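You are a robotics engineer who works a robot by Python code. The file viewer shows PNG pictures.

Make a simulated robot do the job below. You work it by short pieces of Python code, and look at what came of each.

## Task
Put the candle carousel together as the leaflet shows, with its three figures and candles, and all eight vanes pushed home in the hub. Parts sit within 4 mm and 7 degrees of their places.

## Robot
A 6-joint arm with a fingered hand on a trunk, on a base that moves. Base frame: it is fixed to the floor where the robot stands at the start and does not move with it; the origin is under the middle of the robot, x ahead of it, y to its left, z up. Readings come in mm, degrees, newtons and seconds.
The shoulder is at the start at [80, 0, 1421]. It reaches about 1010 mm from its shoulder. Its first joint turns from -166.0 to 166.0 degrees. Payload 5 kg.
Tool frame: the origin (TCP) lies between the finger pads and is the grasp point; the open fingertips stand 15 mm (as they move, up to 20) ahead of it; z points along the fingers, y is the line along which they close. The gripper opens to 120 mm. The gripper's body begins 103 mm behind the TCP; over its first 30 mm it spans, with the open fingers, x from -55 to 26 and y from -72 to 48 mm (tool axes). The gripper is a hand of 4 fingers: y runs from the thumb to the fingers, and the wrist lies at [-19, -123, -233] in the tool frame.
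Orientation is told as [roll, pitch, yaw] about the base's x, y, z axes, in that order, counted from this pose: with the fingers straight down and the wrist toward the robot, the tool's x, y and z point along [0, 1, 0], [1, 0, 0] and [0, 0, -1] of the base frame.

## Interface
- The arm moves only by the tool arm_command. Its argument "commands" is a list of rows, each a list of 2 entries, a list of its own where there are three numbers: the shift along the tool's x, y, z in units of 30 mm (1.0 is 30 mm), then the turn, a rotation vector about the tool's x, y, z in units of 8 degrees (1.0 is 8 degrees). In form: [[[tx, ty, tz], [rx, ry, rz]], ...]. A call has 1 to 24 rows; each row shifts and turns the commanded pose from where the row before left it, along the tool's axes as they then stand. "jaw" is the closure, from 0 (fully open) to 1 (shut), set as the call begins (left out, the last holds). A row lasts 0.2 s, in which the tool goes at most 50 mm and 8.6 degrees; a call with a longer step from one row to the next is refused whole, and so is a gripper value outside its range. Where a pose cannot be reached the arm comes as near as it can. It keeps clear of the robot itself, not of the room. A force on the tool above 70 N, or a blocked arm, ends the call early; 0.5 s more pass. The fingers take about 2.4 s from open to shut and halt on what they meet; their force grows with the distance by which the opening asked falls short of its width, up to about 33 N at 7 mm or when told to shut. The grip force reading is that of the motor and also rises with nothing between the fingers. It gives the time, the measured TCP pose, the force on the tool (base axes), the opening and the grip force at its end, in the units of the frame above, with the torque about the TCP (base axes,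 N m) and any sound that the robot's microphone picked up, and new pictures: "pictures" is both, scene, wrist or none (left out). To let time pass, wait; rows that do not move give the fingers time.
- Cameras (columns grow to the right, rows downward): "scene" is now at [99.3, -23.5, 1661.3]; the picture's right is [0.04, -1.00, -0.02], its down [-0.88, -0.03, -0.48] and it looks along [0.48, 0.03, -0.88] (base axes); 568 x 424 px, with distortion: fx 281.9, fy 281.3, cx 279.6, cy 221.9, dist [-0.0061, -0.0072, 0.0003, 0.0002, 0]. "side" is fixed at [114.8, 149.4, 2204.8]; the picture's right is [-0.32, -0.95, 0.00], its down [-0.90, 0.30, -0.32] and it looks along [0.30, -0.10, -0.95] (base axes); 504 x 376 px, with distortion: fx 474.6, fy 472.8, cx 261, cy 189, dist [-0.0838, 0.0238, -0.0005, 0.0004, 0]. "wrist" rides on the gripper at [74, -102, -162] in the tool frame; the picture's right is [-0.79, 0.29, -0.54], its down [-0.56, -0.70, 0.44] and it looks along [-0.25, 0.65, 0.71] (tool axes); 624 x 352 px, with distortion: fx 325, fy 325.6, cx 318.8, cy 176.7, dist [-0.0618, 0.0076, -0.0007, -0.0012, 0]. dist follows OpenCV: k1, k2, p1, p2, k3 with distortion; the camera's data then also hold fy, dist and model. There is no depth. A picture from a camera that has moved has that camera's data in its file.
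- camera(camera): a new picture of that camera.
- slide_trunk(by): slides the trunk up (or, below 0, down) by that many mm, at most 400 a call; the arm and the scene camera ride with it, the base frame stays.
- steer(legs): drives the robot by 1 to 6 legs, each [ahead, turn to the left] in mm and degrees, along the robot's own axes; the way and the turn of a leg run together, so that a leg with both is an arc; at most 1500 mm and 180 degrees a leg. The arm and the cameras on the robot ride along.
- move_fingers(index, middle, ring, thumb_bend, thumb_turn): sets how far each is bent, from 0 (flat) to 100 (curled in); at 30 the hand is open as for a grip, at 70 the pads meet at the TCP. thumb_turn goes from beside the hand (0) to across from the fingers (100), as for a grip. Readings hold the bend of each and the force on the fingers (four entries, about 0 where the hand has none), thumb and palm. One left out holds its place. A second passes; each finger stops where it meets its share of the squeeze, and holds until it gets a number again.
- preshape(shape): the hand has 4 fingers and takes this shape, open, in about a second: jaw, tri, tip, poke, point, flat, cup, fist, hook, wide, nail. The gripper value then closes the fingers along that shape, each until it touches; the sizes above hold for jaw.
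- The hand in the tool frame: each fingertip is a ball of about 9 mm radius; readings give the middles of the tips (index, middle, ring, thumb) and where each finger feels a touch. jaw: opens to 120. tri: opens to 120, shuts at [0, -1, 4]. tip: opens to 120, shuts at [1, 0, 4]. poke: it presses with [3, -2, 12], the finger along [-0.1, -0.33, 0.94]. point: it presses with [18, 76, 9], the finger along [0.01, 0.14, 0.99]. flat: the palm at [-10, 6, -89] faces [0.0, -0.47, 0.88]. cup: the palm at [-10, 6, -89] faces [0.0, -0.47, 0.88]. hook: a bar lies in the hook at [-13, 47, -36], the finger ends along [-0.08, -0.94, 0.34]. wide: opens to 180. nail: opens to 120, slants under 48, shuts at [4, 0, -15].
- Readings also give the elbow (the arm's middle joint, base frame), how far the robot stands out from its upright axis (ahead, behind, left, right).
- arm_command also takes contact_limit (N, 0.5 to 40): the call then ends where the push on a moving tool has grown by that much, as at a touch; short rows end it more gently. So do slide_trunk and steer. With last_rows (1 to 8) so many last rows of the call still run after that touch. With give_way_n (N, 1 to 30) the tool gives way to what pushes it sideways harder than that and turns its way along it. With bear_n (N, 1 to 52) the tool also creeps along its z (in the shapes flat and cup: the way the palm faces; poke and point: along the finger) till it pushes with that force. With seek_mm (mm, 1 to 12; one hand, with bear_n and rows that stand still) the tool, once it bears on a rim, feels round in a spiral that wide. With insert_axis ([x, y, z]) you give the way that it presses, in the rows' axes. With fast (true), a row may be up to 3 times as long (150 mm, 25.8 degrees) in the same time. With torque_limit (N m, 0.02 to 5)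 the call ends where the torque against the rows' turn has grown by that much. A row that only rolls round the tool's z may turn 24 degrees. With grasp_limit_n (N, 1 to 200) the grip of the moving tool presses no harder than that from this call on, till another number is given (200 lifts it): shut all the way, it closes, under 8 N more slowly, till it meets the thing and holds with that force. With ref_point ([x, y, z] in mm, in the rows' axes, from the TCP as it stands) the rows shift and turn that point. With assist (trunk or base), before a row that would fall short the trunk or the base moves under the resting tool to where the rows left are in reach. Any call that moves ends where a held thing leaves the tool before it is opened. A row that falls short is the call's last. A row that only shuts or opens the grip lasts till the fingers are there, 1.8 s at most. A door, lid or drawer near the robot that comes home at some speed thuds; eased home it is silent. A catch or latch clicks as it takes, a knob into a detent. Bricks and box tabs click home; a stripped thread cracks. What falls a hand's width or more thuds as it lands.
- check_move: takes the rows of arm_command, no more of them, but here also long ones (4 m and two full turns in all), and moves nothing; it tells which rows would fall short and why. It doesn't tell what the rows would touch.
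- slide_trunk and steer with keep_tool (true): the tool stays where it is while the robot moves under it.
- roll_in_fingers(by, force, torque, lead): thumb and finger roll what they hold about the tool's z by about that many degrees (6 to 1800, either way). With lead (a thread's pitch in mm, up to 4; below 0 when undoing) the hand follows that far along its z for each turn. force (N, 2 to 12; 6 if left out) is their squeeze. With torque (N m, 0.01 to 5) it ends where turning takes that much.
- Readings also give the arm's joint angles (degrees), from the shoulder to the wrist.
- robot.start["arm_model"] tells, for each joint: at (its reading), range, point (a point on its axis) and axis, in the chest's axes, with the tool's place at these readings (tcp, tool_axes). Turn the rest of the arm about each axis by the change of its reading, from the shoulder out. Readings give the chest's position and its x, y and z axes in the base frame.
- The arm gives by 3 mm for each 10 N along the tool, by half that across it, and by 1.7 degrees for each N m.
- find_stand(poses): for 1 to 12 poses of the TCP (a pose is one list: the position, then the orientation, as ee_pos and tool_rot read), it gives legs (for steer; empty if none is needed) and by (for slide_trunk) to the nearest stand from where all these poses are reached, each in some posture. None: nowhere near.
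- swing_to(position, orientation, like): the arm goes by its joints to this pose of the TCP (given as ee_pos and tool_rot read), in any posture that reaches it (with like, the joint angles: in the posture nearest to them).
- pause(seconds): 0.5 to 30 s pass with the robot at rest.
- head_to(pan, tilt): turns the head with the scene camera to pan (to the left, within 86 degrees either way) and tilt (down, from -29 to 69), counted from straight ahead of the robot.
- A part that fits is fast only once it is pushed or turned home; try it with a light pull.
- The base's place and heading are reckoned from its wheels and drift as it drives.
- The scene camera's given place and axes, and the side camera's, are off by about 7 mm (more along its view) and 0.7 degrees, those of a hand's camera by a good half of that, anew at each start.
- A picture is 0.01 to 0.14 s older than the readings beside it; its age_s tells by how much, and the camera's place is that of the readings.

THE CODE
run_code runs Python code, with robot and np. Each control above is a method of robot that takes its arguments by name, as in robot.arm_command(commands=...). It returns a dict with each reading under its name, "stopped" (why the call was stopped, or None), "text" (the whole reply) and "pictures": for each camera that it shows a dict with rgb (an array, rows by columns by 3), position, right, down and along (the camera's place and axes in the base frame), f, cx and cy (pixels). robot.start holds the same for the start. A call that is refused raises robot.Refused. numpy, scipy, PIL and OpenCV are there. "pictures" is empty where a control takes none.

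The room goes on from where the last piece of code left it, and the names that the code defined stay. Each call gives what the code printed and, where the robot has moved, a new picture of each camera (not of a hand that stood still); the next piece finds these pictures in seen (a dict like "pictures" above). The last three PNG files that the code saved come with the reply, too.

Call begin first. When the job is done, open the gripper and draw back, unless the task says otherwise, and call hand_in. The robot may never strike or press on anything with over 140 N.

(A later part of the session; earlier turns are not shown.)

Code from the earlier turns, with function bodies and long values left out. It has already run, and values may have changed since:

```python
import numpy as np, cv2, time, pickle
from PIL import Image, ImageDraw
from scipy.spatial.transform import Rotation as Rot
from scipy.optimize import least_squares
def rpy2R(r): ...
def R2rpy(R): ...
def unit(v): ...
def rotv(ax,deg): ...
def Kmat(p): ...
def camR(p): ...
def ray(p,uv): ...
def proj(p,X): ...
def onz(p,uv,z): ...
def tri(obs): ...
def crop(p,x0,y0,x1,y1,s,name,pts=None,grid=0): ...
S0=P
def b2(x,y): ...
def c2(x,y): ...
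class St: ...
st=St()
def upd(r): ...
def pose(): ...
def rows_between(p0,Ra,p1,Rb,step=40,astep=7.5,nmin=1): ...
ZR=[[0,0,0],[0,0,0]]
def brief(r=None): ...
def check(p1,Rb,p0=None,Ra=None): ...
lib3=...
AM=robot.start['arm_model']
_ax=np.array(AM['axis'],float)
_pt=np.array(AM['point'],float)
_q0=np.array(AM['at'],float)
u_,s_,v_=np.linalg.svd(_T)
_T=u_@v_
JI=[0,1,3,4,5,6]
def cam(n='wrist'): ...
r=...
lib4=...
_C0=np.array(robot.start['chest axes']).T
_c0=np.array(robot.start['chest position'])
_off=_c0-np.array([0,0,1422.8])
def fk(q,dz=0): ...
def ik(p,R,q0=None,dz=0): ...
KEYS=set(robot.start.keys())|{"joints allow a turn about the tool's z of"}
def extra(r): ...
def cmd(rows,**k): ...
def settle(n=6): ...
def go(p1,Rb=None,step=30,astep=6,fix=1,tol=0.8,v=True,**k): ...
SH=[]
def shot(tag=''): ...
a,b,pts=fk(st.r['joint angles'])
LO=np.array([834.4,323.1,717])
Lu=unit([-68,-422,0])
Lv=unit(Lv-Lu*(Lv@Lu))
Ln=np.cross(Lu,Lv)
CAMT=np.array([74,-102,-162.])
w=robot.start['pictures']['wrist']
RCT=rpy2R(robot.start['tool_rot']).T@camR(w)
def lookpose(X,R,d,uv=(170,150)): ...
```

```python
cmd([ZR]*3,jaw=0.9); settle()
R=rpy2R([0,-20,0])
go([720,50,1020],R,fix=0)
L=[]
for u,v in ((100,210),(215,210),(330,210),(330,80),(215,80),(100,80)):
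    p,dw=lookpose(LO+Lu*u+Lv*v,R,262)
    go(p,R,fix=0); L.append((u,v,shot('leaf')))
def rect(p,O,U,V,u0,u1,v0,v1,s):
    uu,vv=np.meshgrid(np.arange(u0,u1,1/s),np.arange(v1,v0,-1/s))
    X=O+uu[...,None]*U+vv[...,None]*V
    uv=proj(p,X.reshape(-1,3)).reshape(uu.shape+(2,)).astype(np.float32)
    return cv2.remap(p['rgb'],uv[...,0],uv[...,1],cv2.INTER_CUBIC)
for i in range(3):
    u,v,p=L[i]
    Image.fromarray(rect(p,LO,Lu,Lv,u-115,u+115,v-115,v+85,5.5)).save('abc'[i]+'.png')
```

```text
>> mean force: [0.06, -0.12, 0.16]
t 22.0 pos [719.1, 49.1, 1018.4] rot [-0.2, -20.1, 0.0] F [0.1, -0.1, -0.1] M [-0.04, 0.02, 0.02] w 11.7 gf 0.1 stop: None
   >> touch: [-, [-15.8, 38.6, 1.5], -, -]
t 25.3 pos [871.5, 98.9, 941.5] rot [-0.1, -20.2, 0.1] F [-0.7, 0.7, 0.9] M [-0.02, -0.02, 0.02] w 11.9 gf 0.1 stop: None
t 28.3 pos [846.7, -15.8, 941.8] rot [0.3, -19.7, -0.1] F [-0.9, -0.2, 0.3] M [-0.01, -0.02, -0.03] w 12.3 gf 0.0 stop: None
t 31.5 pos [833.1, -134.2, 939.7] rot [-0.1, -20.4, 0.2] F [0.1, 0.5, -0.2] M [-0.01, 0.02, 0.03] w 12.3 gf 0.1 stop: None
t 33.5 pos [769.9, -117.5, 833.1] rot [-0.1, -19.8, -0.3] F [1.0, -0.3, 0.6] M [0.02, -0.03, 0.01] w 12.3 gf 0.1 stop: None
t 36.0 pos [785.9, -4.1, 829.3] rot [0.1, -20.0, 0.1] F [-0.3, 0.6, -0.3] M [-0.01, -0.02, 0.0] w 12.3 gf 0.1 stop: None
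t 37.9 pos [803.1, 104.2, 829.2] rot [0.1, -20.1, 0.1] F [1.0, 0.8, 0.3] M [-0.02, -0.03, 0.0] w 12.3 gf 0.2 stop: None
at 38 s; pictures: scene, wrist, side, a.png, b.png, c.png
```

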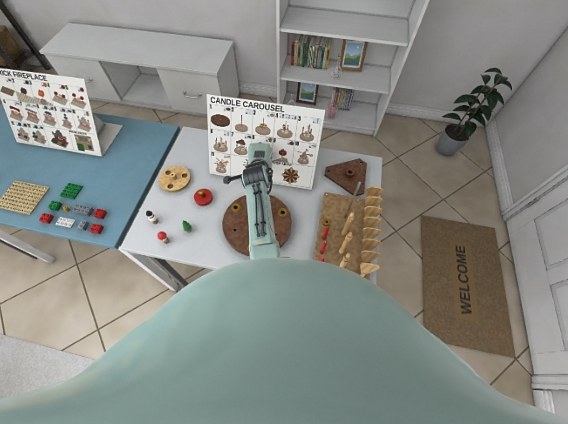

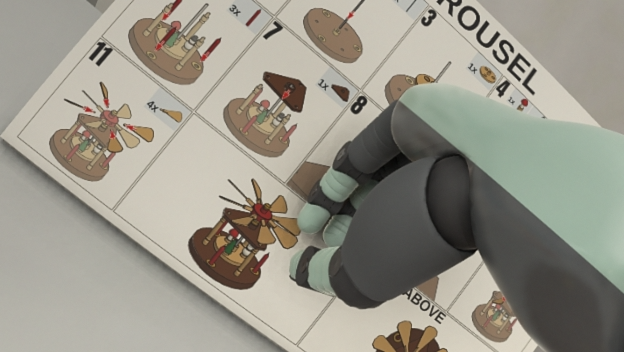

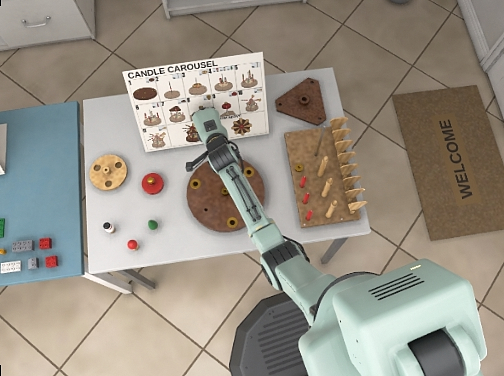

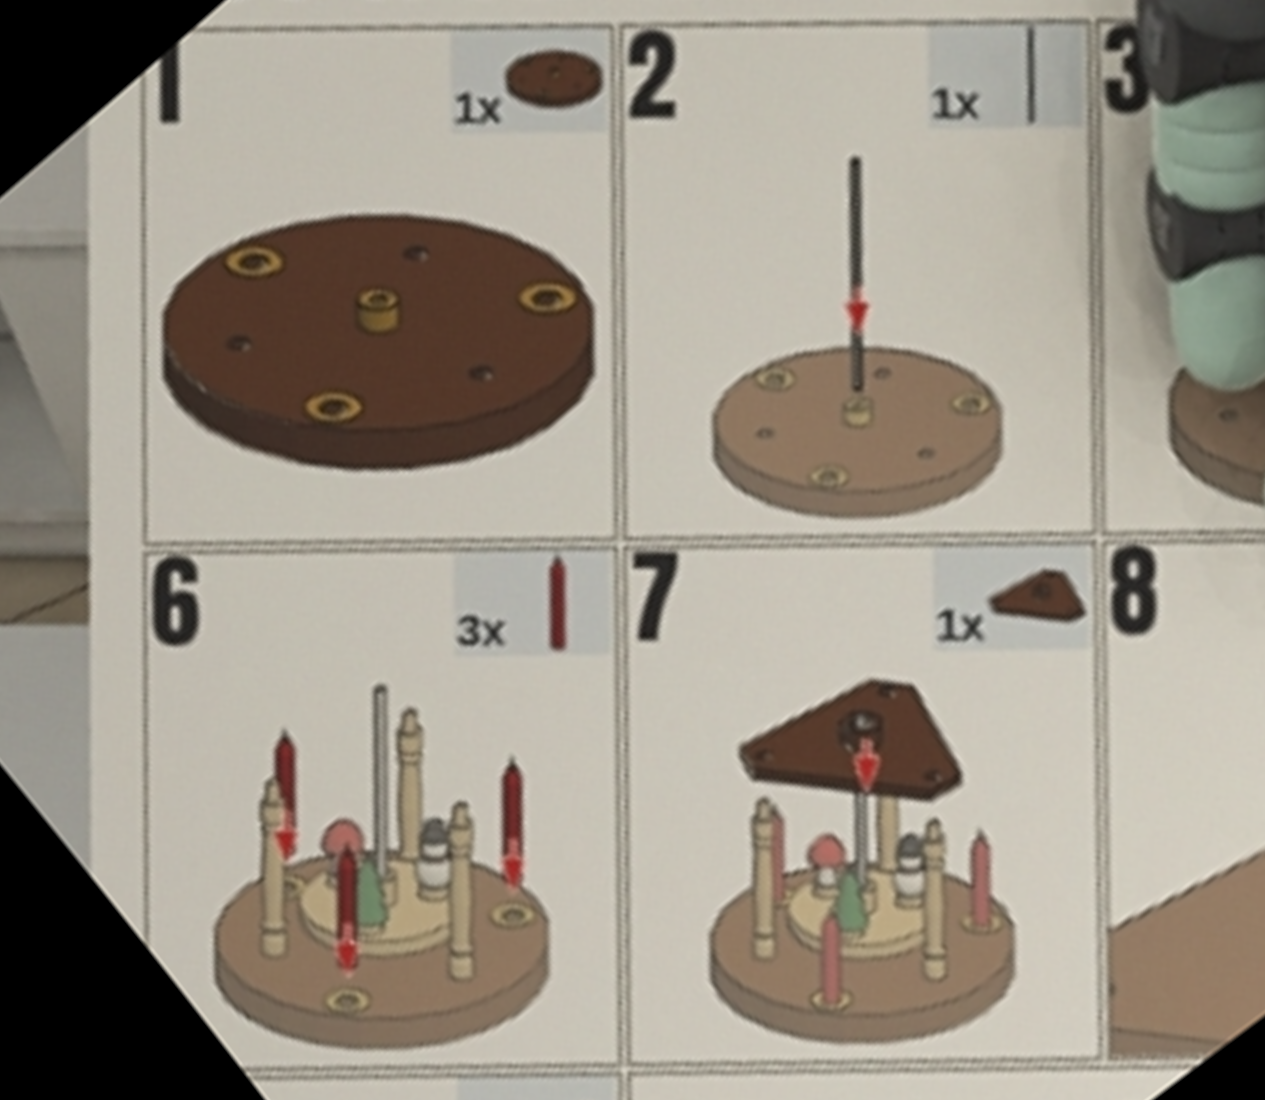

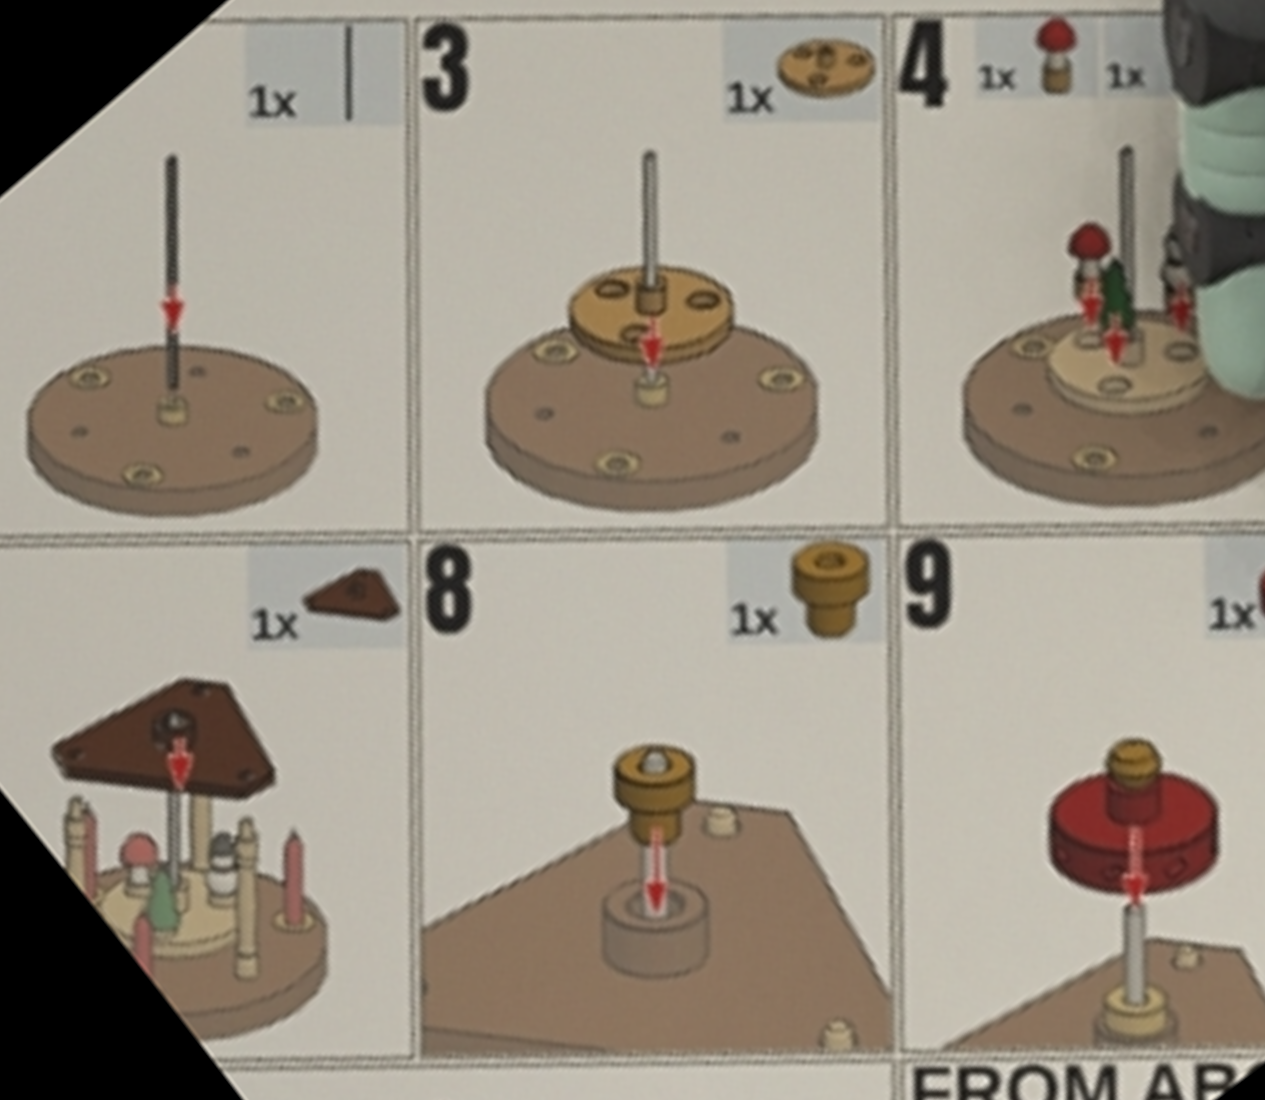

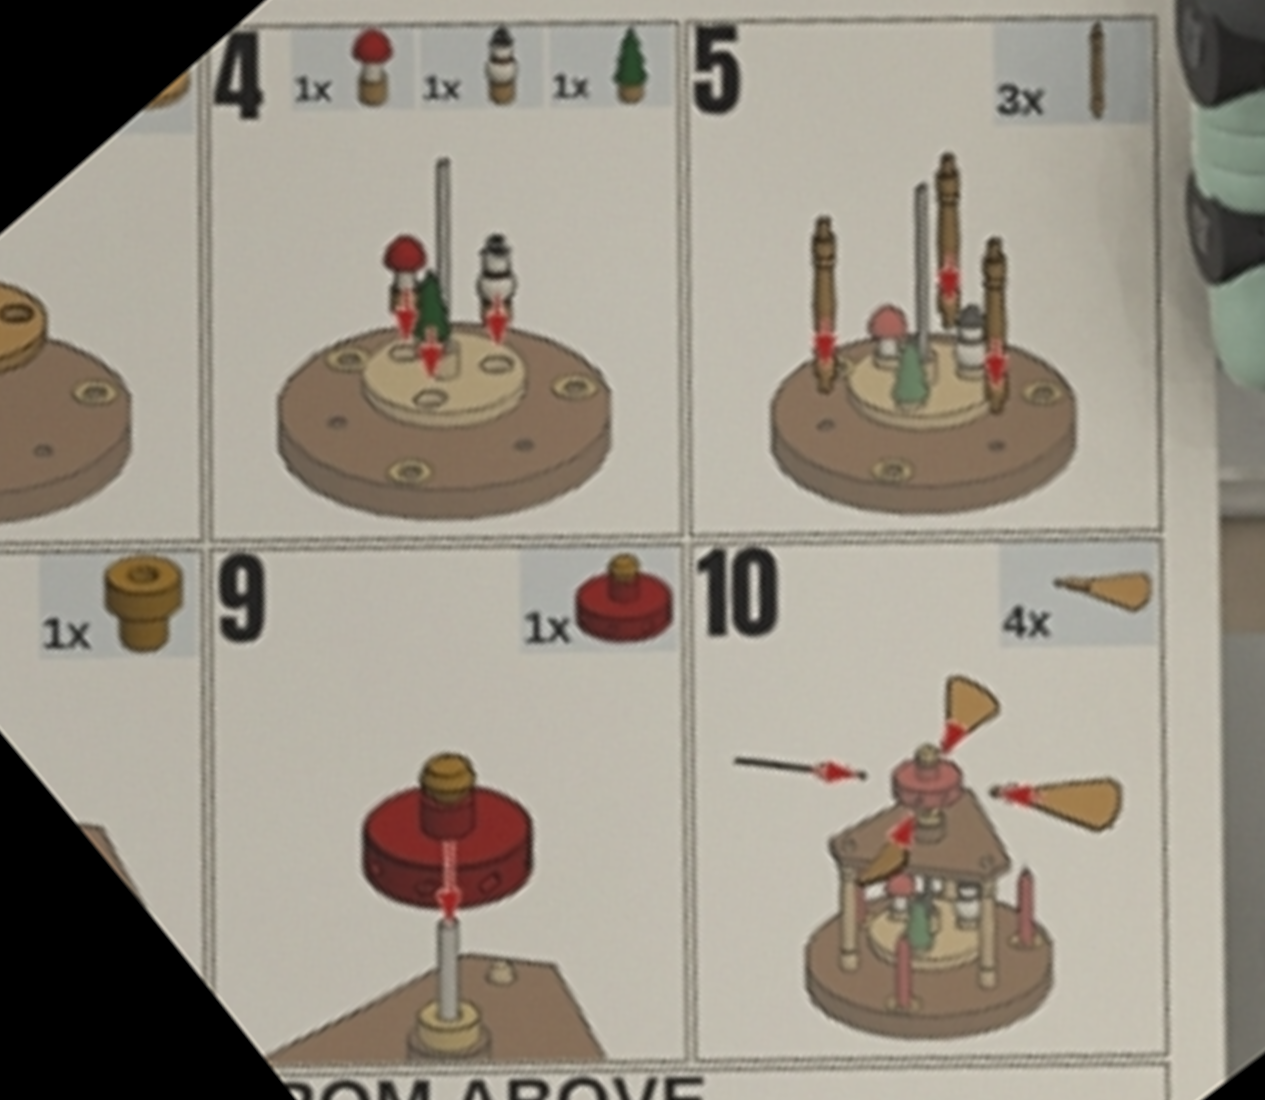

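```python
for i in range(3):
    u,v,p=L[3+i]
    Image.fromarray(rect(p,LO,Lu,Lv,u-115,u+115,v-85,v+45,6)).save('abc'[i]+'.png')
```

```text
at 38 s; pictures: a.png, b.png, c.png
```

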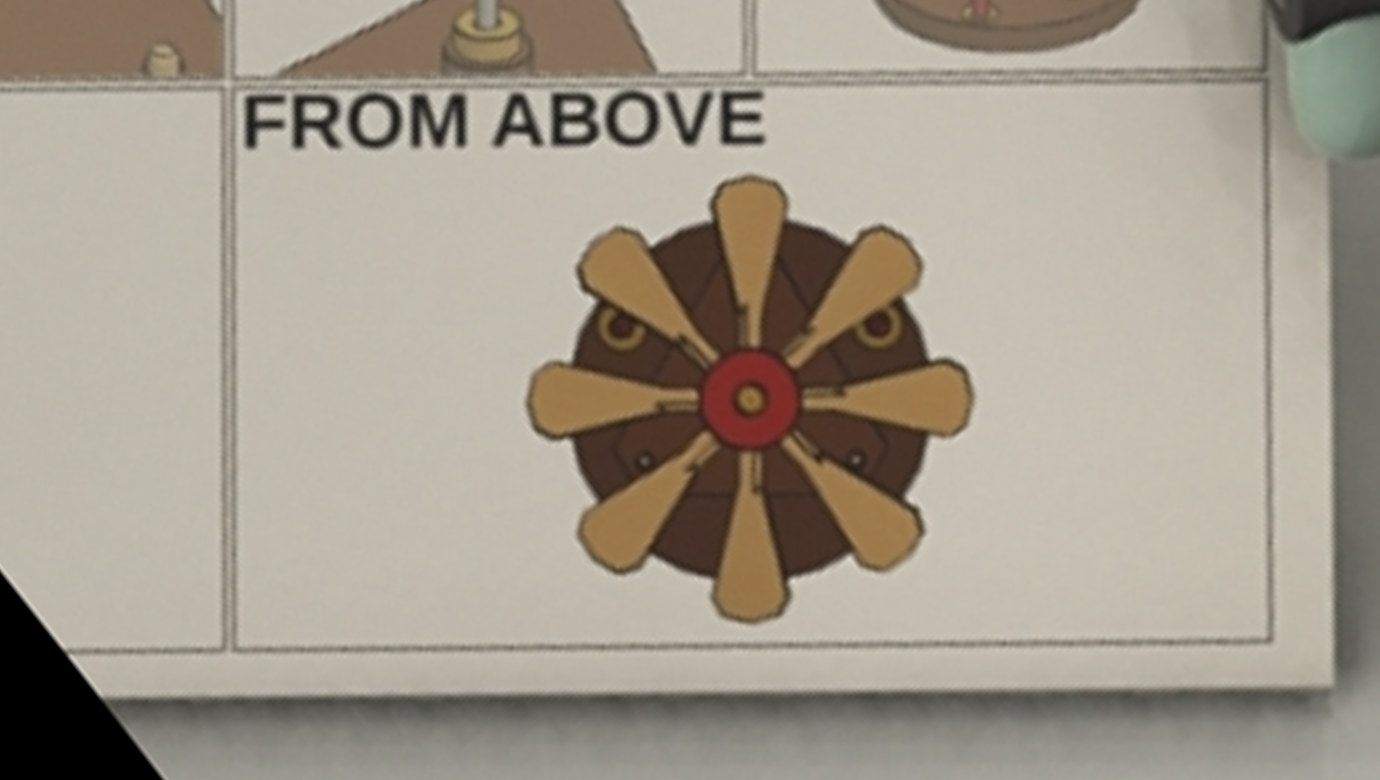

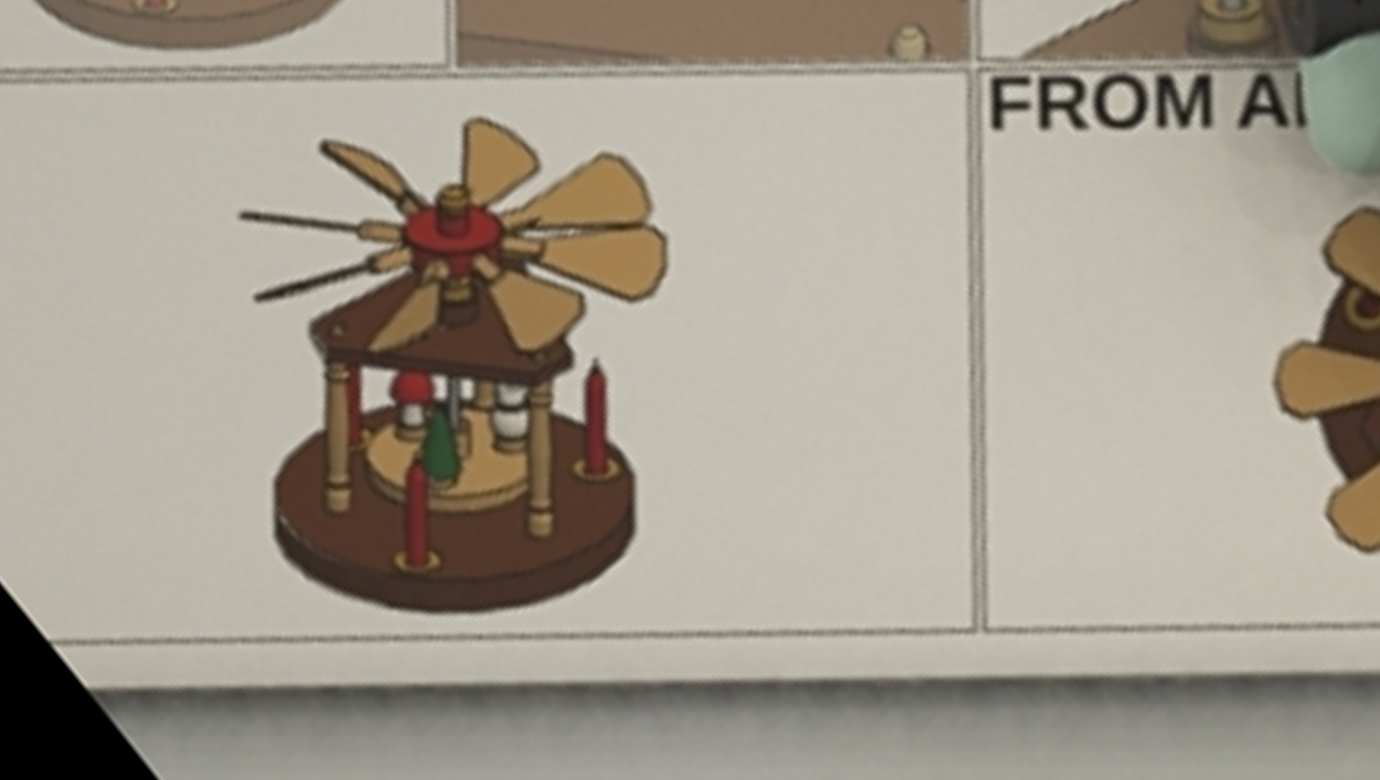

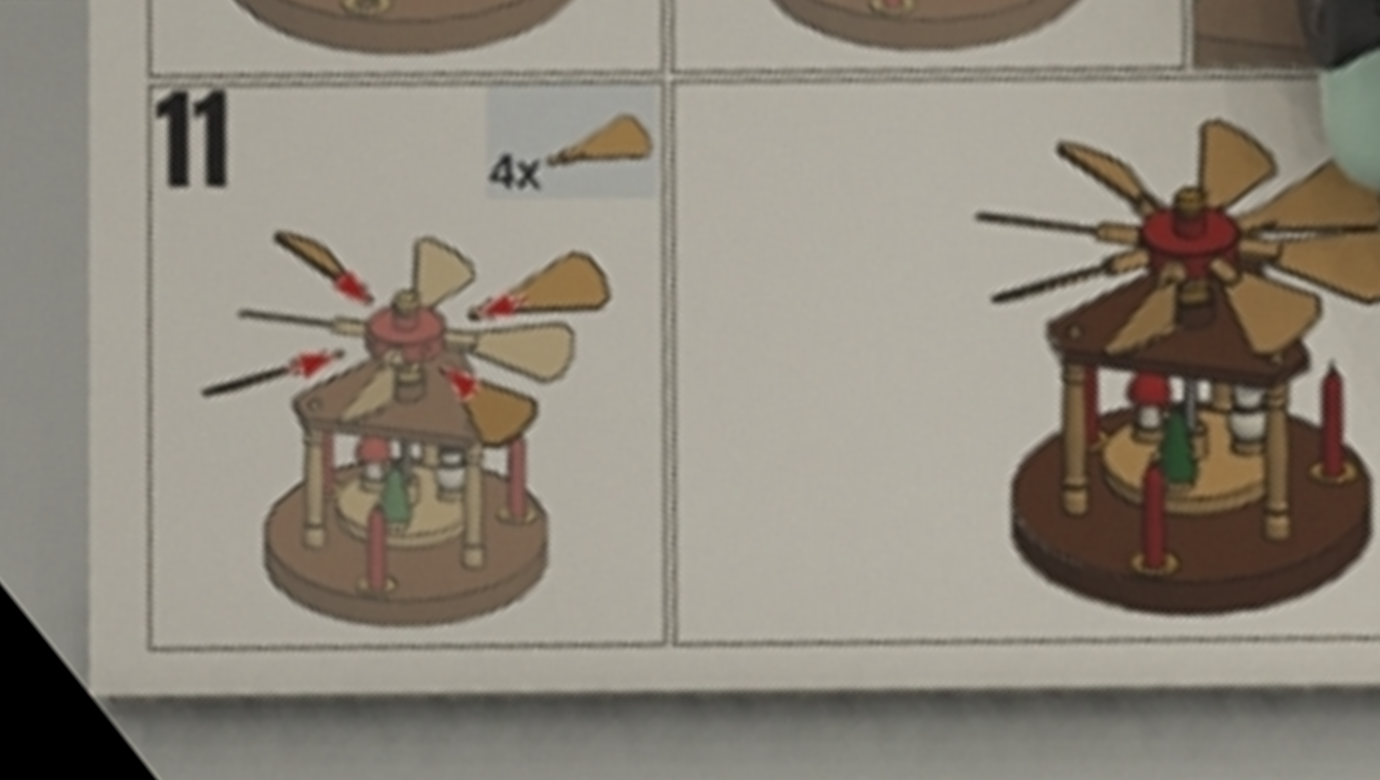

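```python
go([700,100,900],rpy2R([0,-20,0]),fix=0)
cands=[]
Xc=LO+Lu*200+Lv*120
for rp,d in (([0,-30,-40],380),([25,-30,-20],380),([-30,-30,0],380),([-20,-10,30],400),([20,-20,20],400),([0,-45,10],380),([0,0,-30],400),([30,-10,-50],400),([-40,-40,30],380)):
    R=rpy2R(rp);p,dw=lookpose(Xc,R,d)
    q,e=ik(p,R); a,b,pts=fk(q)
    print(rp,p,round((p-LO)@Ln),q,round(e,1),'elbow',pts[3],'wrist',pts[5])
```

```text
t 40.7 pos [700.6, 103.3, 899.0] rot [0.0, -20.0, 0.0] F [-0.2, 0.9, 0.0] M [0.01, 0.01, -0.02] w 12.3 gf 0.1 stop: None
[0, -30, -40] [654.9 123.  908.2] 221 [-33.3  11.    0.   89.6 -64.3 -78.8  73.9] 0.0 elbow [ 186.1   64.2 1027.3] wrist [ 471.7  251.5 1048.5]
[25, -30, -20] [678.7 -11.  848.8] 153 [  8.   -2.8   0.   91.6  26.3 -19.4  -5.1] 0.0 elbow [ 108.2   -1.8 1011.8] wrist [443.6 -49.  963.1]
[-30, -30, 0] [677.5  84.  945.3] 215 [-26.    5.7   0.   99.4 -59.4 -59.3  33.5] 0.0 elbow [ 160.7   35.6 1018.6] wrist [ 465.3  183.8 1067. ]
[-20, -10, 30] [ 770.    -9.8 1007. ] 154 [  4.2  24.2   0.   97.9  11.  -72.  -37.9] 0.0 elbow [ 291.4  -14.  1063. ] wrist [ 600.6  -36.7 1207.9]
[20, -20, 20] [ 790.6 -103.6  895.6] 68 [ 25.1  37.6   0.   48.2  59.2 -64.8 -58.6] 0.0 elbow [ 343.4 -117.5 1119.3] wrist [ 647.3 -260.  1053. ]
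[0, -45, 10] [706.7 -40.9 863.1] 132 [ 15.7   2.    0.   82.6  84.  -25.6 -87. ] 0.0 elbow [ 140.6  -13.5 1014.6] wrist [ 462.3 -103.8  940.9]
[0, 0, -30] [703.   57.  994.8] 214 [-11.5  24.8   0.  100.6 -23.7 -94.9  33. ] 0.0 elbow [ 291.8   42.  1065.3] wrist [ 586.9  101.7 1227.8]
[30, -10, -50] [630.7  80.3 886.2] 225 [-18.3  -2.8   0.  106.9 -36.1 -61.2  81.3] 0.0 elbow [ 107.     6.7 1011.8] wrist [ 429.4  113.  1054. ]
[-40, -40, 30] [682.9  16.4 913.4] 185 [ -4.   -5.7   0.   97.5 -39.9  -7.8  10.4] 0.0 elbow [  87.7    0.8 1011.6] wrist [427.6  24.9 980.7]
at 41 s; pictures: scene, wrist, side
```

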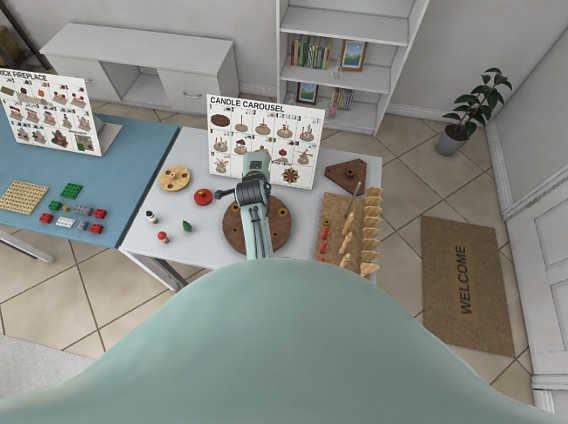

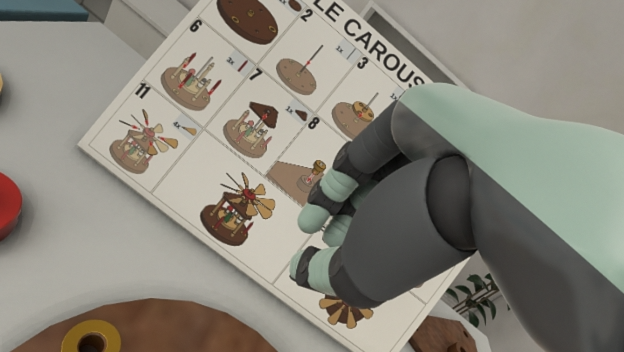

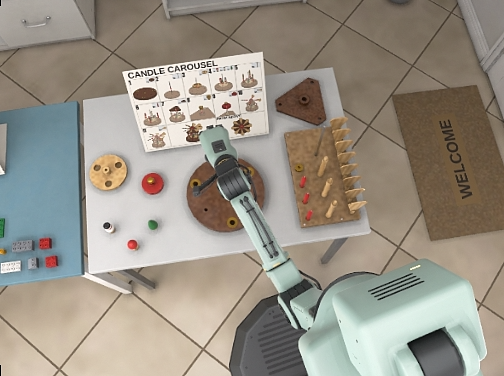

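```python
lib5 = r'''
def seg(a,b,n=None):
    a=np.array(a,float);b=np.array(b,float);n=n or int(np.linalg.norm(b-a)/8)+2
    return a+np.linspace(0,1,n)[:,None]*(b-a)
OB={}
OB['leaf']=np.array([LO+Lu*u+Lv*v for u in np.arange(0,431,10) for v in np.arange(0,311,10)])
OB['rod']=seg([637,-220,730],[637,-220,965])
OB['posts']=np.vstack([seg([x,y,730],[x,y,885]) for x,y in((567,-208),(500,-198),(433,-188))])
OB['vanes']=np.vstack([seg([x,y,730],[x,y,865]) for x in np.arange(410,740,15) for y in (-265-(x-410)*.17-d for d in(-25,0,25))])
ZT=717.
def caps(p,R,q=None,tips=None,dz=0):
    T=lambda v:p+R@np.array(v,float)
    tips=np.array(st.r['fingertips']) if tips is None else np.array(tips)
    C=[('wrist',T([-19,-123,-233]),T([-19,-45,-129]),45),('palm',T([-15,-45,-128]),T([-15,20,-112]),42),('cam',T([74,-102,-162]),T([-19,-102,-200]),24)]
    for i in range(3):
        k=np.array([tips[i][0],max(tips[i][1]*.55+38,50),-42.]);C+=[('f%d'%i,T([tips[i][0],40,-90]),T(k),13),('f%d'%i,T(k),T(tips[i]),11)]
    k=np.array([0,min(tips[3][1]*.55-32,-40),-45.]);C+=[('th',T([5,-40,-100]),T(k),17),('th',T(k),T(tips[3]),11)]
    if q is not None:
        _,_,pts=fk(q,dz);C+=[('fore',pts[3],pts[4],55),('fore',pts[4],pts[5],45),('upper',pts[1],pts[3],65)]
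    return C
def clear(p,R,q=None,skip=(),tips=None,dz=0,parts=None):
    best=(1e9,'','')
    for nm,a,b,r in caps(p,R,q,tips,dz):
        if parts and nm not in parts: continue
        d=b-a
        for k,X in OB.items():
            if k in skip: continue
            t=np.clip((X-a)@d/(d@d),0,1);m=np.min(np.linalg.norm(X-a-t[:,None]*d,axis=1))-r
            if m<best[0]:best=(round(float(m),1),nm,k)
        if 'table' not in skip:
            m=min(a[2],b[2])-r-ZT
            if m<best[0]:best=(round(float(m),1),nm,'table')
    return best
def pathcheck(way,skip=(),q=None,start=None,v=True,tips=None,dz=0):
    p0,Ra=pose() if start is None else start;q=np.array(st.r['joint angles']) if q is None else q;out=[]
    for p1,Rb in way:
        p1=np.array(p1,float);rv=Rot.from_matrix(Ra.T@Rb).as_rotvec()
        n=int(max(2,np.linalg.norm(p1-p0)/25,np.degrees(np.linalg.norm(rv))/6));best=(1e9,);em=0;jm=0
        for t in np.linspace(0,1,n+1)[1:]:
            p=p0+t*(p1-p0);R=Ra@Rot.from_rotvec(rv*t).as_matrix();q2,e=ik(p,R,q,dz);jm=max(jm,np.abs(q2-q).max());q=q2;em=max(em,e)
            c=clear(p,R,q,skip,tips,dz)
            if c[0]<best[0]:best=c
        out.append((best,em,jm,q))
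        if v:print(p1,R2rpy(Rb),'clear',best,'ikerr %.1f jump %.0f'%(em,jm),q)
        p0,Ra=p1,Rb
    return out
def sgo(p1,Rb=None,m=15,skip=(),**k):
    if Rb is None: Rb=pose()[1]
    (b,e,j,q),=pathcheck([(p1,Rb)],skip,v=False)
    if b[0]<m or e>1.5 or j>35: raise RuntimeError('unsafe %s ik %.1f jump %.0f %s'%(b,e,j,q))
    return go(p1,Rb,**k)
'''
open('lib5.py','w').write(lib5); exec(lib5)
way=[]
for rp,d,u in (([0,-30,-40],380,200),([30,-10,-50],400,150),([0,0,-30],400,200),([-30,-30,0],380,200),([-20,-10,30],400,120),([0,-10,45],380,50),([15,-15,20],380,80),([25,-20,-10],380,150),([0,-10,0],330,150)):
    R=rpy2R(rp);p,dw=lookpose(LO+Lu*u+Lv*130,R,d);way.append((p,R))
o=pathcheck(way)
```

```text
[659.8 122.2 916.9] [ -0. -30. -40.] clear (158.0, 'f1', 'leaf') ikerr 0.0 jump 13 [-32.8  11.6   0.   90.2 -63.9 -79.   72.6]
[643.6 128.9 894.8] [ 30. -10. -50.] clear (152.0, 'f2', 'table') ikerr 0.0 jump 5 [-24.5   1.5   0.  103.7 -39.7 -65.7  85.9]
[ 707.9   56.2 1003.4] [  0.   0. -30.] clear (176.8, 'f2', 'table') ikerr 0.0 jump 14 [-11.3  26.    0.  100.3 -23.6 -95.7  32.5]
[682.4  83.2 954. ] [-30. -30.  -0.] clear (183.6, 'f0', 'leaf') ikerr 0.0 jump 6 [-25.6   6.5   0.   99.9 -58.5 -59.6  32. ]
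[ 787.7   68.4 1015.7] [-20. -10.  30.] clear (123.1, 'f2', 'leaf') ikerr 0.0 jump 13 [ -4.4  27.    0.   94.9   4.  -70.8 -30.3]
[893.7  86.  967.3] [  0. -10.  45.] clear (-0.2, 'f2', 'leaf') ikerr 0.0 jump 28 [  3.5  58.1   0.   29.1  40.  -58.4 -61.4]
[824.6  37.  919. ] [ 15. -15.  20.] clear (6.4, 'f2', 'leaf') ikerr 0.0 jump 13 [  9.4  34.4   0.   61.9  41.2 -58.8 -36.1]
[723.1   6.5 879.3] [ 25. -20. -10.] clear (46.3, 'f2', 'leaf') ikerr 0.0 jump 10 [ 10.1   8.1   0.   89.9  30.5 -41.9  -8. ]
[784.5  44.  930.6] [  0. -10.   0.] clear (82.0, 'f2', 'leaf') ikerr 0.0 jump 11 [ -2.6  23.9   0.   86.1  -2.1 -62.5   2.7]
at 41 s; pictures: none, as the robot has not moved
```

```python
way=[]
for rp,d,u in (([0,-30,-40],340,200),([30,-10,-50],380,150),([0,0,-30],360,200),([-30,-30,0],340,200),([-20,-10,30],380,120),([0,-10,45],470,50),([15,-15,20],440,80),([25,-20,-10],390,150),([0,-10,0],330,150)):
    R=rpy2R(rp);p,dw=lookpose(LO+Lu*u+Lv*130,R,d);way.append((p,R))
o=pathcheck(way,v=False); print([a[0] for a in o])
for p,R in way:
    sgo(p,R,m=30,fix=0); shot('leaf')
```

```text
[(151.7, 'f1', 'leaf'), (140.9, 'f2', 'table'), (143.9, 'f0', 'leaf'), (147.5, 'f0', 'leaf'), (105.1, 'f2', 'leaf'), (56.8, 'f2', 'leaf'), (57.4, 'f2', 'leaf'), (79.6, 'f2', 'leaf'), (82.0, 'f2', 'leaf')]
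t 43.2 pos [691.2, 102.1, 897.8] rot [-0.2, -29.9, -40.1] F [0.3, 0.6, -0.8] M [0.0, 0.01, 0.0] w 12.3 gf 0.0 stop: None
t 46.5 pos [658.2, 124.8, 882.5] rot [30.0, -9.8, -50.2] F [-0.2, -0.1, 0.8] M [-0.02, -0.03, 0.01] w 12.3 gf 0.0 stop: None
t 49.4 pos [728.4, 49.7, 969.7] rot [0.1, -0.3, -29.8] F [0.3, 0.1, 0.2] M [0.03, -0.02, -0.03] w 12.3 gf 0.1 stop: None
t 52.5 pos [718.7, 71.4, 937.0] rot [-30.4, -29.6, 0.4] F [0.3, 0.3, 0.1] M [-0.03, 0.0, -0.02] w 12.3 gf 0.0 stop: None
t 55.5 pos [800.5, 71.8, 1000.6] rot [-20.0, -10.1, 29.6] F [-0.4, -1.1, 0.9] M [0.02, -0.02, 0.0] w 12.3 gf 0.1 stop: None
t 58.9 pos [859.5, 38.0, 1036.1] rot [-0.3, -10.0, 45.4] F [-0.7, 1.2, 0.3] M [-0.02, 0.01, 0.02] w 12.3 gf 0.0 stop: None
t 61.0 pos [793.6, 5.2, 954.7] rot [15.3, -15.2, 19.9] F [-0.2, 0.2, -0.2] M [0.0, 0.0, -0.01] w 12.3 gf 0.0 stop: None
t 63.6 pos [715.1, 0.7, 881.5] rot [25.1, -19.6, -10.0] F [-0.4, -0.1, 0.0] M [-0.01, -0.03, 0.0] w 12.3 gf 0.1 stop: None
t 66.9 pos [783.9, 41.6, 932.5] rot [-0.1, -10.2, -0.1] F [-0.1, -0.5, 0.6] M [0.01, -0.02, -0.01] w 12.3 gf 0.1 stop: None
at 67 s; pictures: scene, wrist, side
```

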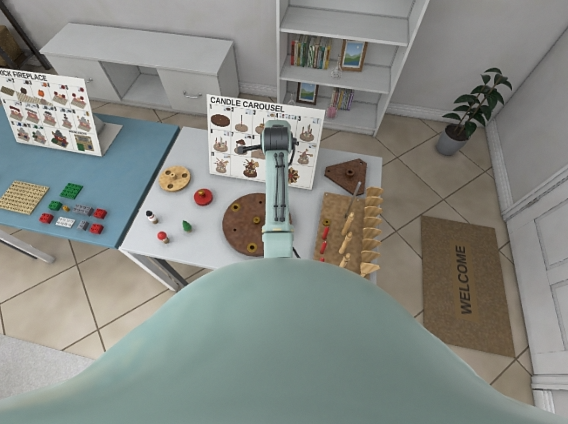

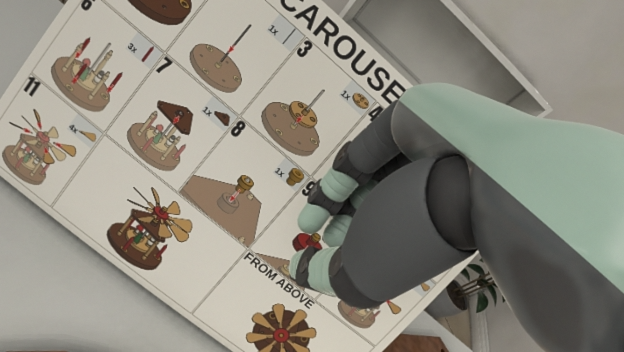

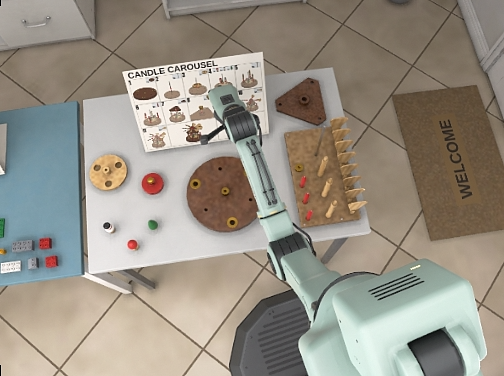

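```python
V=[p for p in SH if p['tag']=='leaf']
for p in V[:4]:
    print(p['R'].T@(p['position']-p['ee']), np.degrees(Rot.from_matrix(RCT.T@p['R'].T@camR(p)).as_rotvec()).round(2).tolist())
hm=np.ones((352,624),np.uint8)
cv2.fillPoly(hm,[np.array([[400,75],[440,75],[624,115],[624,352],[245,352],[280,290],[285,200],[320,140]])],0)
s=2.
def rectm(p):
    uu,vv=np.meshgrid(np.arange(0,430,1/s),np.arange(305,0,-1/s))
    X=LO+uu[...,None]*Lu+vv[...,None]*Lv
    uv=proj(p,X.reshape(-1,3)).reshape(uu.shape+(2,)).astype(np.float32)
    g=cv2.cvtColor(p['rgb'],cv2.COLOR_RGB2GRAY)
    im=cv2.remap(g,uv[...,0],uv[...,1],cv2.INTER_CUBIC);m=cv2.remap(hm,uv[...,0],uv[...,1],cv2.INTER_NEAREST)
    return cv2.GaussianBlur(im.astype(np.float32),(0,0),1.5),cv2.erode(m,np.ones((45,45),np.uint8),borderValue=0)
RM=[rectm(p) for p in V]
feats=[]
for i in (1,2,3,4,5,6,15):
    c=cv2.goodFeaturesToTrack(RM[i][0],60,0.08,25,mask=RM[i][1],blockSize=9)
    for x,y in c[:,0].astype(int):
        if all(np.hypot(x-a,y-b)>22 for _,a,b in feats): feats.append((i,x,y))
obs=[];h=18;S=22
for k,(i,x,y) in enumerate(feats):
    T=RM[i][0][y-h:y+h+1,x-h:x+h+1]
    for j,(im,m) in enumerate(RM):
        if not m[y,x] or y-h-S<0 or x-h-S<0 or y+h+S+1>im.shape[0] or x+h+S+1>im.shape[1]: continue
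        c=cv2.matchTemplate(im[y-h-S:y+h+S+1,x-h-S:x+h+S+1],T,cv2.TM_CCOEFF_NORMED)
        yy,xx=np.unravel_index(c.argmax(),c.shape)
        if c.max()<0.88 or min(yy,xx)<1 or max(yy,xx)>2*S-1: continue
        dx=(c[yy,xx-1]-c[yy,xx+1])/(2*(c[yy,xx-1]-2*c[yy,xx]+c[yy,xx+1]));dy=(c[yy-1,xx]-c[yy+1,xx])/(2*(c[yy-1,xx]-2*c[yy,xx]+c[yy+1,xx]))
        X=LO+Lu*(x+xx-S+dx)/s+Lv*(305-(y+yy-S+dy)/s)
        obs.append((k,j,*proj(V[j],X)))
obs=np.array(obs);cnt=np.bincount(obs[:,0].astype(int),minlength=len(feats));obs=obs[cnt[obs[:,0].astype(int)]>=4]
ks=np.unique(obs[:,0].astype(int));ki=np.searchsorted(ks,obs[:,0].astype(int));ji=obs[:,1].astype(int)
print(len(ks),len(obs),np.bincount(ji))
und=cv2.undistortPointsIter(obs[:,None,2:4].copy(),Kmat(V[0]),V[0]['dist'],None,None,(3,50,1e-9))[:,0]
uv0=np.array([[feats[k][1]/s,305-feats[k][2]/s] for k in ks])
CP=np.array([p['position'] for p in V]);CR=np.array([camR(p) for p in V]);nv=len(V)
def res(x,sp=0.4,sa=0.15):
    he=x[:6];pl=x[6:9];d=x[9:9+6*nv].reshape(nv,6);uv=x[9+6*nv:].reshape(-1,2)
    X=LO+uv[:,:1]*Lu+uv[:,1:]*Lv+(pl[0]+pl[1]*(uv[:,:1]-200)/100+pl[2]*(uv[:,1:]-150)/100)*Ln
    Rd=Rot.from_rotvec(np.radians(d[:,3:])).as_matrix()
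    EE=np.array([p['ee'] for p in V])
    Rj=Rd@CR@Rot.from_rotvec(np.radians(he[3:])).as_matrix();Pj=EE+d[:,:3]+np.einsum('nij,nj->ni',Rd,CP+CR@he[:3]-EE)
    Xc=np.einsum('nij,ni->nj',Rj[ji],X[ki]-Pj[ji])
    return np.r_[((Xc[:,:2]/Xc[:,2:]-und)*325/0.2).ravel(),(d[:,:3]/sp).ravel(),(d[:,3:]/sa).ravel(),he[:3]/4,he[3:]/.5]
x0=np.r_[np.zeros(9+6*nv),uv0.ravel()]
sol=least_squares(res,x0,loss='soft_l1')
np.set_printoptions(precision=2)
print('he',sol.x[:6],'plane',sol.x[6:9]);print(sol.x[9:9+6*nv].reshape(nv,6))
print('px rms',np.sqrt(np.median(sol.fun[:2*len(obs)]**2))*.2*1.48)
cov=np.linalg.inv(sol.jac.T@sol.jac);print('sd',np.sqrt(np.diag(cov))[:9])
```

```text
[  72.7 -101.7 -161.6] [0.01, -0.07, -0.0]
[  76.  -101.9 -160. ] [-0.07, 0.12, 0.05]
[  73.1 -100.8 -161.4] [0.11, 0.03, -0.08]
[  74.8 -101.7 -161.7] [-0.08, 0.04, -0.17]
107 747 [60 35 58 23 19 27 30 23 88 57 54 80 18 16 78 81]
he [ 0.6   2.01 -4.45  0.32  0.59  0.6 ] plane [21.37 -0.08  0.16]
[[ 1.92  0.07 -0.04 -0.15 -0.17  0.05]
 [ 0.56  0.06  0.69  0.1   0.    0.02]
 [-0.16  0.09 -0.63  0.03  0.08 -0.03]
 [ 0.16 -0.41  0.2   0.07 -0.03 -0.1 ]
 [-0.17 -0.84  0.09 -0.01 -0.09  0.08]
 [-0.42  0.35 -1.57  0.21  0.04  0.06]
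 [ 0.51 -0.31 -0.12 -0.07 -0.    0.02]
 [-5.06 16.18  0.89 -1.73 -0.42 -4.43]
 [ 0.16 -0.3   0.11  0.16 -0.07  0.1 ]
 [ 0.39  0.96 -0.26  0.    0.    0.03]
 [-0.09 -0.24  0.42  0.06 -0.08 -0.06]
 [-0.09 -0.44 -0.14 -0.03 -0.01 -0.05]
 [-0.54  0.27 -0.52 -0.05 -0.11  0.23]
 [ 0.24 -0.91 -0.15 -0.15  0.07 -0.07]
 [ 0.04  0.66  0.01  0.08  0.02  0.09]
 [-0.83  0.2   0.47 -0.05  0.11  0.03]]
px rms 0.059146339811043676
sd [0.6  0.63 0.82 0.09 0.09 0.1  0.69 0.16 0.16]
at 67 s; pictures: none, as the robot has not moved
```

```python
a=S0['side']['rgb'];b=seen['side']['rgb']
for nm,(x0,y0,x1,y1) in {'leafTL':(115,60,175,100),'leafBL':(135,120,175,160),'disc':(85,150,135,195)}.items():
    g=lambda im:cv2.cvtColor(im[y0:y1,x0:x1],cv2.COLOR_RGB2GRAY).astype(np.float32)
    w=np.eye(2,3,dtype=np.float32);cc,w=cv2.findTransformECC(g(a),g(b),w,cv2.MOTION_TRANSLATION);print(nm,w[:,2])
keep=ji!=7
obs=obs[keep];ki=ki[keep];ji=ji[keep];und=und[keep]
CPa=CP.copy();CRa=CR.copy()
CPb=np.array([p['ee']+p['R']@CAMT for p in V]);CRb=np.array([p['R']@RCT for p in V])
for nm,(CP,CR) in {'pic':(CPa,CRa),'ee':(CPb,CRb),'mean':((CPa+CPb)/2,CRa)}.items():
    sol=least_squares(res,x0 if False else np.r_[np.zeros(6),21,np.zeros(2+6*nv),uv0.ravel()],loss='soft_l1',kwargs=dict(sp=.7,sa=.15))
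    d=sol.x[9:9+6*nv].reshape(nv,6)
    print(nm,'he',sol.x[:6],'plane',sol.x[6:9],'rms',np.sqrt((d**2).mean(0)),sol.cost); print(d[:3])
```

```text
leafTL [-0.38 -0.97]
leafBL [-0.3  -0.97]
disc [0.   0.02]
pic he [ 0.38  1.61 -4.32  0.22  0.56  0.58] plane [21.39  0.07  0.01] rms [0.74 0.51 0.52 0.08 0.07 0.06] 1000.8877912419762
[[ 2.48  0.11  0.16 -0.12 -0.15  0.05]
 [ 0.58  0.02  0.58  0.09  0.01 -0.  ]
 [-0.29  0.11 -0.66  0.02  0.06 -0.06]]
ee he [ 1.16  1.   -4.14  0.1   0.57  0.69] plane [22.83  0.15 -0.08] rms [0.76 0.7  0.36 0.05 0.05 0.05] 1001.2378123876019
[[ 2.   -0.27  0.13 -0.08 -0.15  0.08]
 [ 0.51  1.38 -0.62  0.06 -0.03 -0.11]
 [ 0.46 -0.61 -0.06 -0.07 -0.03  0.05]]
mean he [ 0.76  1.37 -4.45  0.17  0.57  0.64] plane [22.2   0.14 -0.03] rms [0.63 0.48 0.44 0.07 0.07 0.05] 998.4747917777196
[[ 2.19 -0.19  0.15 -0.12 -0.16  0.03]
 [ 0.64  0.87 -0.07  0.08  0.   -0.01]
 [-0.05 -0.36 -0.55  0.01  0.06 -0.06]]
at 67 s; pictures: none, as the robot has not moved
```

```python
keep=ji!=0
obs=obs[keep];ki=ki[keep];ji=ji[keep];und=und[keep]
CP=(CPa+CPb)/2;CR=np.array([Rot.from_matrix([a,b]).mean().as_matrix() for a,b in zip(CRa,CRb)])
sol=least_squares(res,np.r_[np.zeros(6),21,np.zeros(2+6*nv),uv0.ravel()],loss='soft_l1',kwargs=dict(sp=.6,sa=.08))
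HE=sol.x[:6].copy();print(HE,sol.x[6:9],np.sqrt((sol.x[9:9+6*nv].reshape(nv,6)**2).mean(0)))
lib6 = r'''
def fixcam(p):
    if 'raw' not in p: p['raw']=(np.array(p['position']),camR(p))
    P0,Rc=p['raw']
    Pm=(P0+p['ee']+p['R']@CAMT)/2;Rm=Rot.from_matrix([Rc,p['R']@RCT]).mean().as_matrix()
    p['tR']=Rm@RCT.T;p['tp']=Pm-p['tR']@CAMT
    p['position']=Pm+Rm@HE[:3];Rn=Rm@Rot.from_rotvec(np.radians(HE[3:])).as_matrix()
    p['right'],p['down'],p['along']=Rn.T
    return p
def shot(tag=''):
    r=robot.camera(camera='wrist');p=r['pictures']['wrist']
    p['ee']=np.array(st.r['ee_pos'],float);p['R']=rpy2R(st.r['tool_rot']);p['tag']=tag;p['id']=len(SH);p['tips']=np.array(st.r['fingertips']);p['q']=st.r['joint angles']
    SH.append(fixcam(p));return p
def toolcam():
    Rn=RCT@Rot.from_rotvec(np.radians(HE[3:])).as_matrix()
    d={k:SH[0][k] for k in('f','fy','cx','cy','dist')};d['position']=CAMT+RCT@HE[:3];d['right'],d['down'],d['along']=Rn.T
    return d
def caps(p,R,q=None,tips=None,dz=0):
    T=lambda v:p+R@np.array(v,float)
    tips=np.array(st.r['fingertips']) if tips is None else np.array(tips)
    C=[('wrist',T([-19,-123,-233]),T([-19,-45,-129]),45),('palm',T([-15,-45,-128]),T([-15,20,-112]),42),('cam',T([74,-102,-162]),T([-19,-102,-200]),24)]
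    for i in range(3):
        k=np.array([tips[i][0],max(tips[i][1]*.3+50,55),-35.]);k2=np.array([tips[i][0],(k[1]+tips[i][1])/2+4,tips[i][2]-14]);C+=[('f%d'%i,T([tips[i][0],40,-90]),T(k),13),('f%d'%i,T(k),T(k2),12),('f%d'%i,T(k2),T(tips[i]),10)]
    k=np.array([0,min(tips[3][1]*.5-35,-40),-35.]);C+=[('th',T([5,-45,-100]),T(k),18),('th',T(k),T(tips[3]),12)]
    if q is not None:
        _,_,pts=fk(q,dz);C+=[('fore',pts[3],pts[4],55),('fore',pts[4],pts[5],45),('upper',pts[1],pts[3],65)]
    return C
def sheet(ims,name,cols=2):
    w=max(i.width for i in ims);h=max(i.height for i in ims);rows=(len(ims)+cols-1)//cols
    S=Image.new('RGB',(w*cols,h*rows))
    for k,i in enumerate(ims):S.paste(i,((k%cols)*w,(k//cols)*h))
    S.save(name)
def around(p,X,half=40,s=5,pts=None,grid=10):
    u,v=proj(p,X);return crop(p,u-half,v-half,u+half,v+half,s,None,pts=None if pts is None else proj(p,np.array(pts).reshape(-1,3)),grid=grid)
'''
open('lib6.py','w').write(lib6); exec(lib6)
for p in SH: fixcam(p)
LO=LO+Ln*22
OB['leaf']=np.array([LO+Lu*u+Lv*v for u in np.arange(-10,441,10) for v in np.arange(0,321,10)])
ZT=745.
OB['rod']=seg([630,-220,730],[630,-220,990])
for k in ('posts','vanes'): OB[k]=np.vstack([OB[k],OB[k]+[0,0,25]])
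Xb=np.array([600,108,755.])
way=[]
for rp,d in (([0,0,0],400),([0,15,-35],380),([15,15,30],400),([-15,10,-60],380)):
    R=rpy2R(rp);p,dw=lookpose(Xb,R,d,(170,176));way.append((p,R))
o=pathcheck(way)
```

```text
[ 0.48  1.27 -3.67  0.11  0.53  0.66] [21.92  0.12 -0.11] [0.27 0.43 0.36 0.04 0.02 0.02]
[511.88  -6.39 942.61] [0. 0. 0.] clear (73.0, 'f2', 'leaf') ikerr 0.0 jump 6 [  4.63  -5.52   0.   131.32   2.8  -88.34  -3.77]
[509.41  34.25 939.67] [ -0.  15. -35.] clear (155.9, 'f2', 'posts') ikerr 0.0 jump 8 [  -8.53    4.8     0.    123.93  -16.17 -111.06   35.39]
[639.8  -52.68 924.25] [15. 15. 30.] clear (88.9, 'wrist', 'rod') ikerr 0.0 jump 7 [  15.72   28.07    0.     84.53   25.52 -103.19  -31.12]
[522.22 113.7  959.13] [-15.  10. -60.] clear (103.0, 'wrist', 'rod') ikerr 53.2 jump 7 [ -26.66   11.44    0.    111.63  -36.87 -115.     58.3 ]
at 67 s; pictures: none, as the robot has not moved
```

```python
R=rpy2R([0,0,-60]);p,dw=lookpose(Xb,R,380,(170,176));way[3]=(p,R)
B=[]
for p,R in way:
    sgo(p,R,m=30,fix=0); B.append(shot('base'))
sheet([crop(p,0,0,400,352,2,None,grid=50) for p in B],'a.png')
```

```text
t 72.4 pos [508.3, -1.2, 942.8] rot [-0.3, -0.1, -0.1] F [0.0, 0.6, 0.1] M [-0.02, 0.01, -0.02] w 12.3 gf 0.0 stop: None
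t 75.5 pos [510.7, 31.8, 940.0] rot [0.1, 15.1, -34.7] F [-0.1, 1.2, 0.4] M [-0.02, 0.0, -0.03] w 12.3 gf 0.0 stop: None
t 79.5 pos [642.1, -52.9, 923.8] rot [15.4, 14.8, 29.7] F [0.2, 0.0, -0.6] M [0.02, 0.03, 0.0] w 12.3 gf 0.0 stop: None
Traceback (most recent call last):
  File "code15", line 5, in <module>
    sgo(p,R,m=30,fix=0); B.append(shot('base'))
    ~~~^^^^^^^^^^^^^^^^
RuntimeError: unsafe (98.7, 'wrist', 'rod') ik 9.9 jump 8 [ -36.41    0.65    0.    120.24  -42.59 -115.     74.99]
at 80 s; pictures: scene, wrist, side
```

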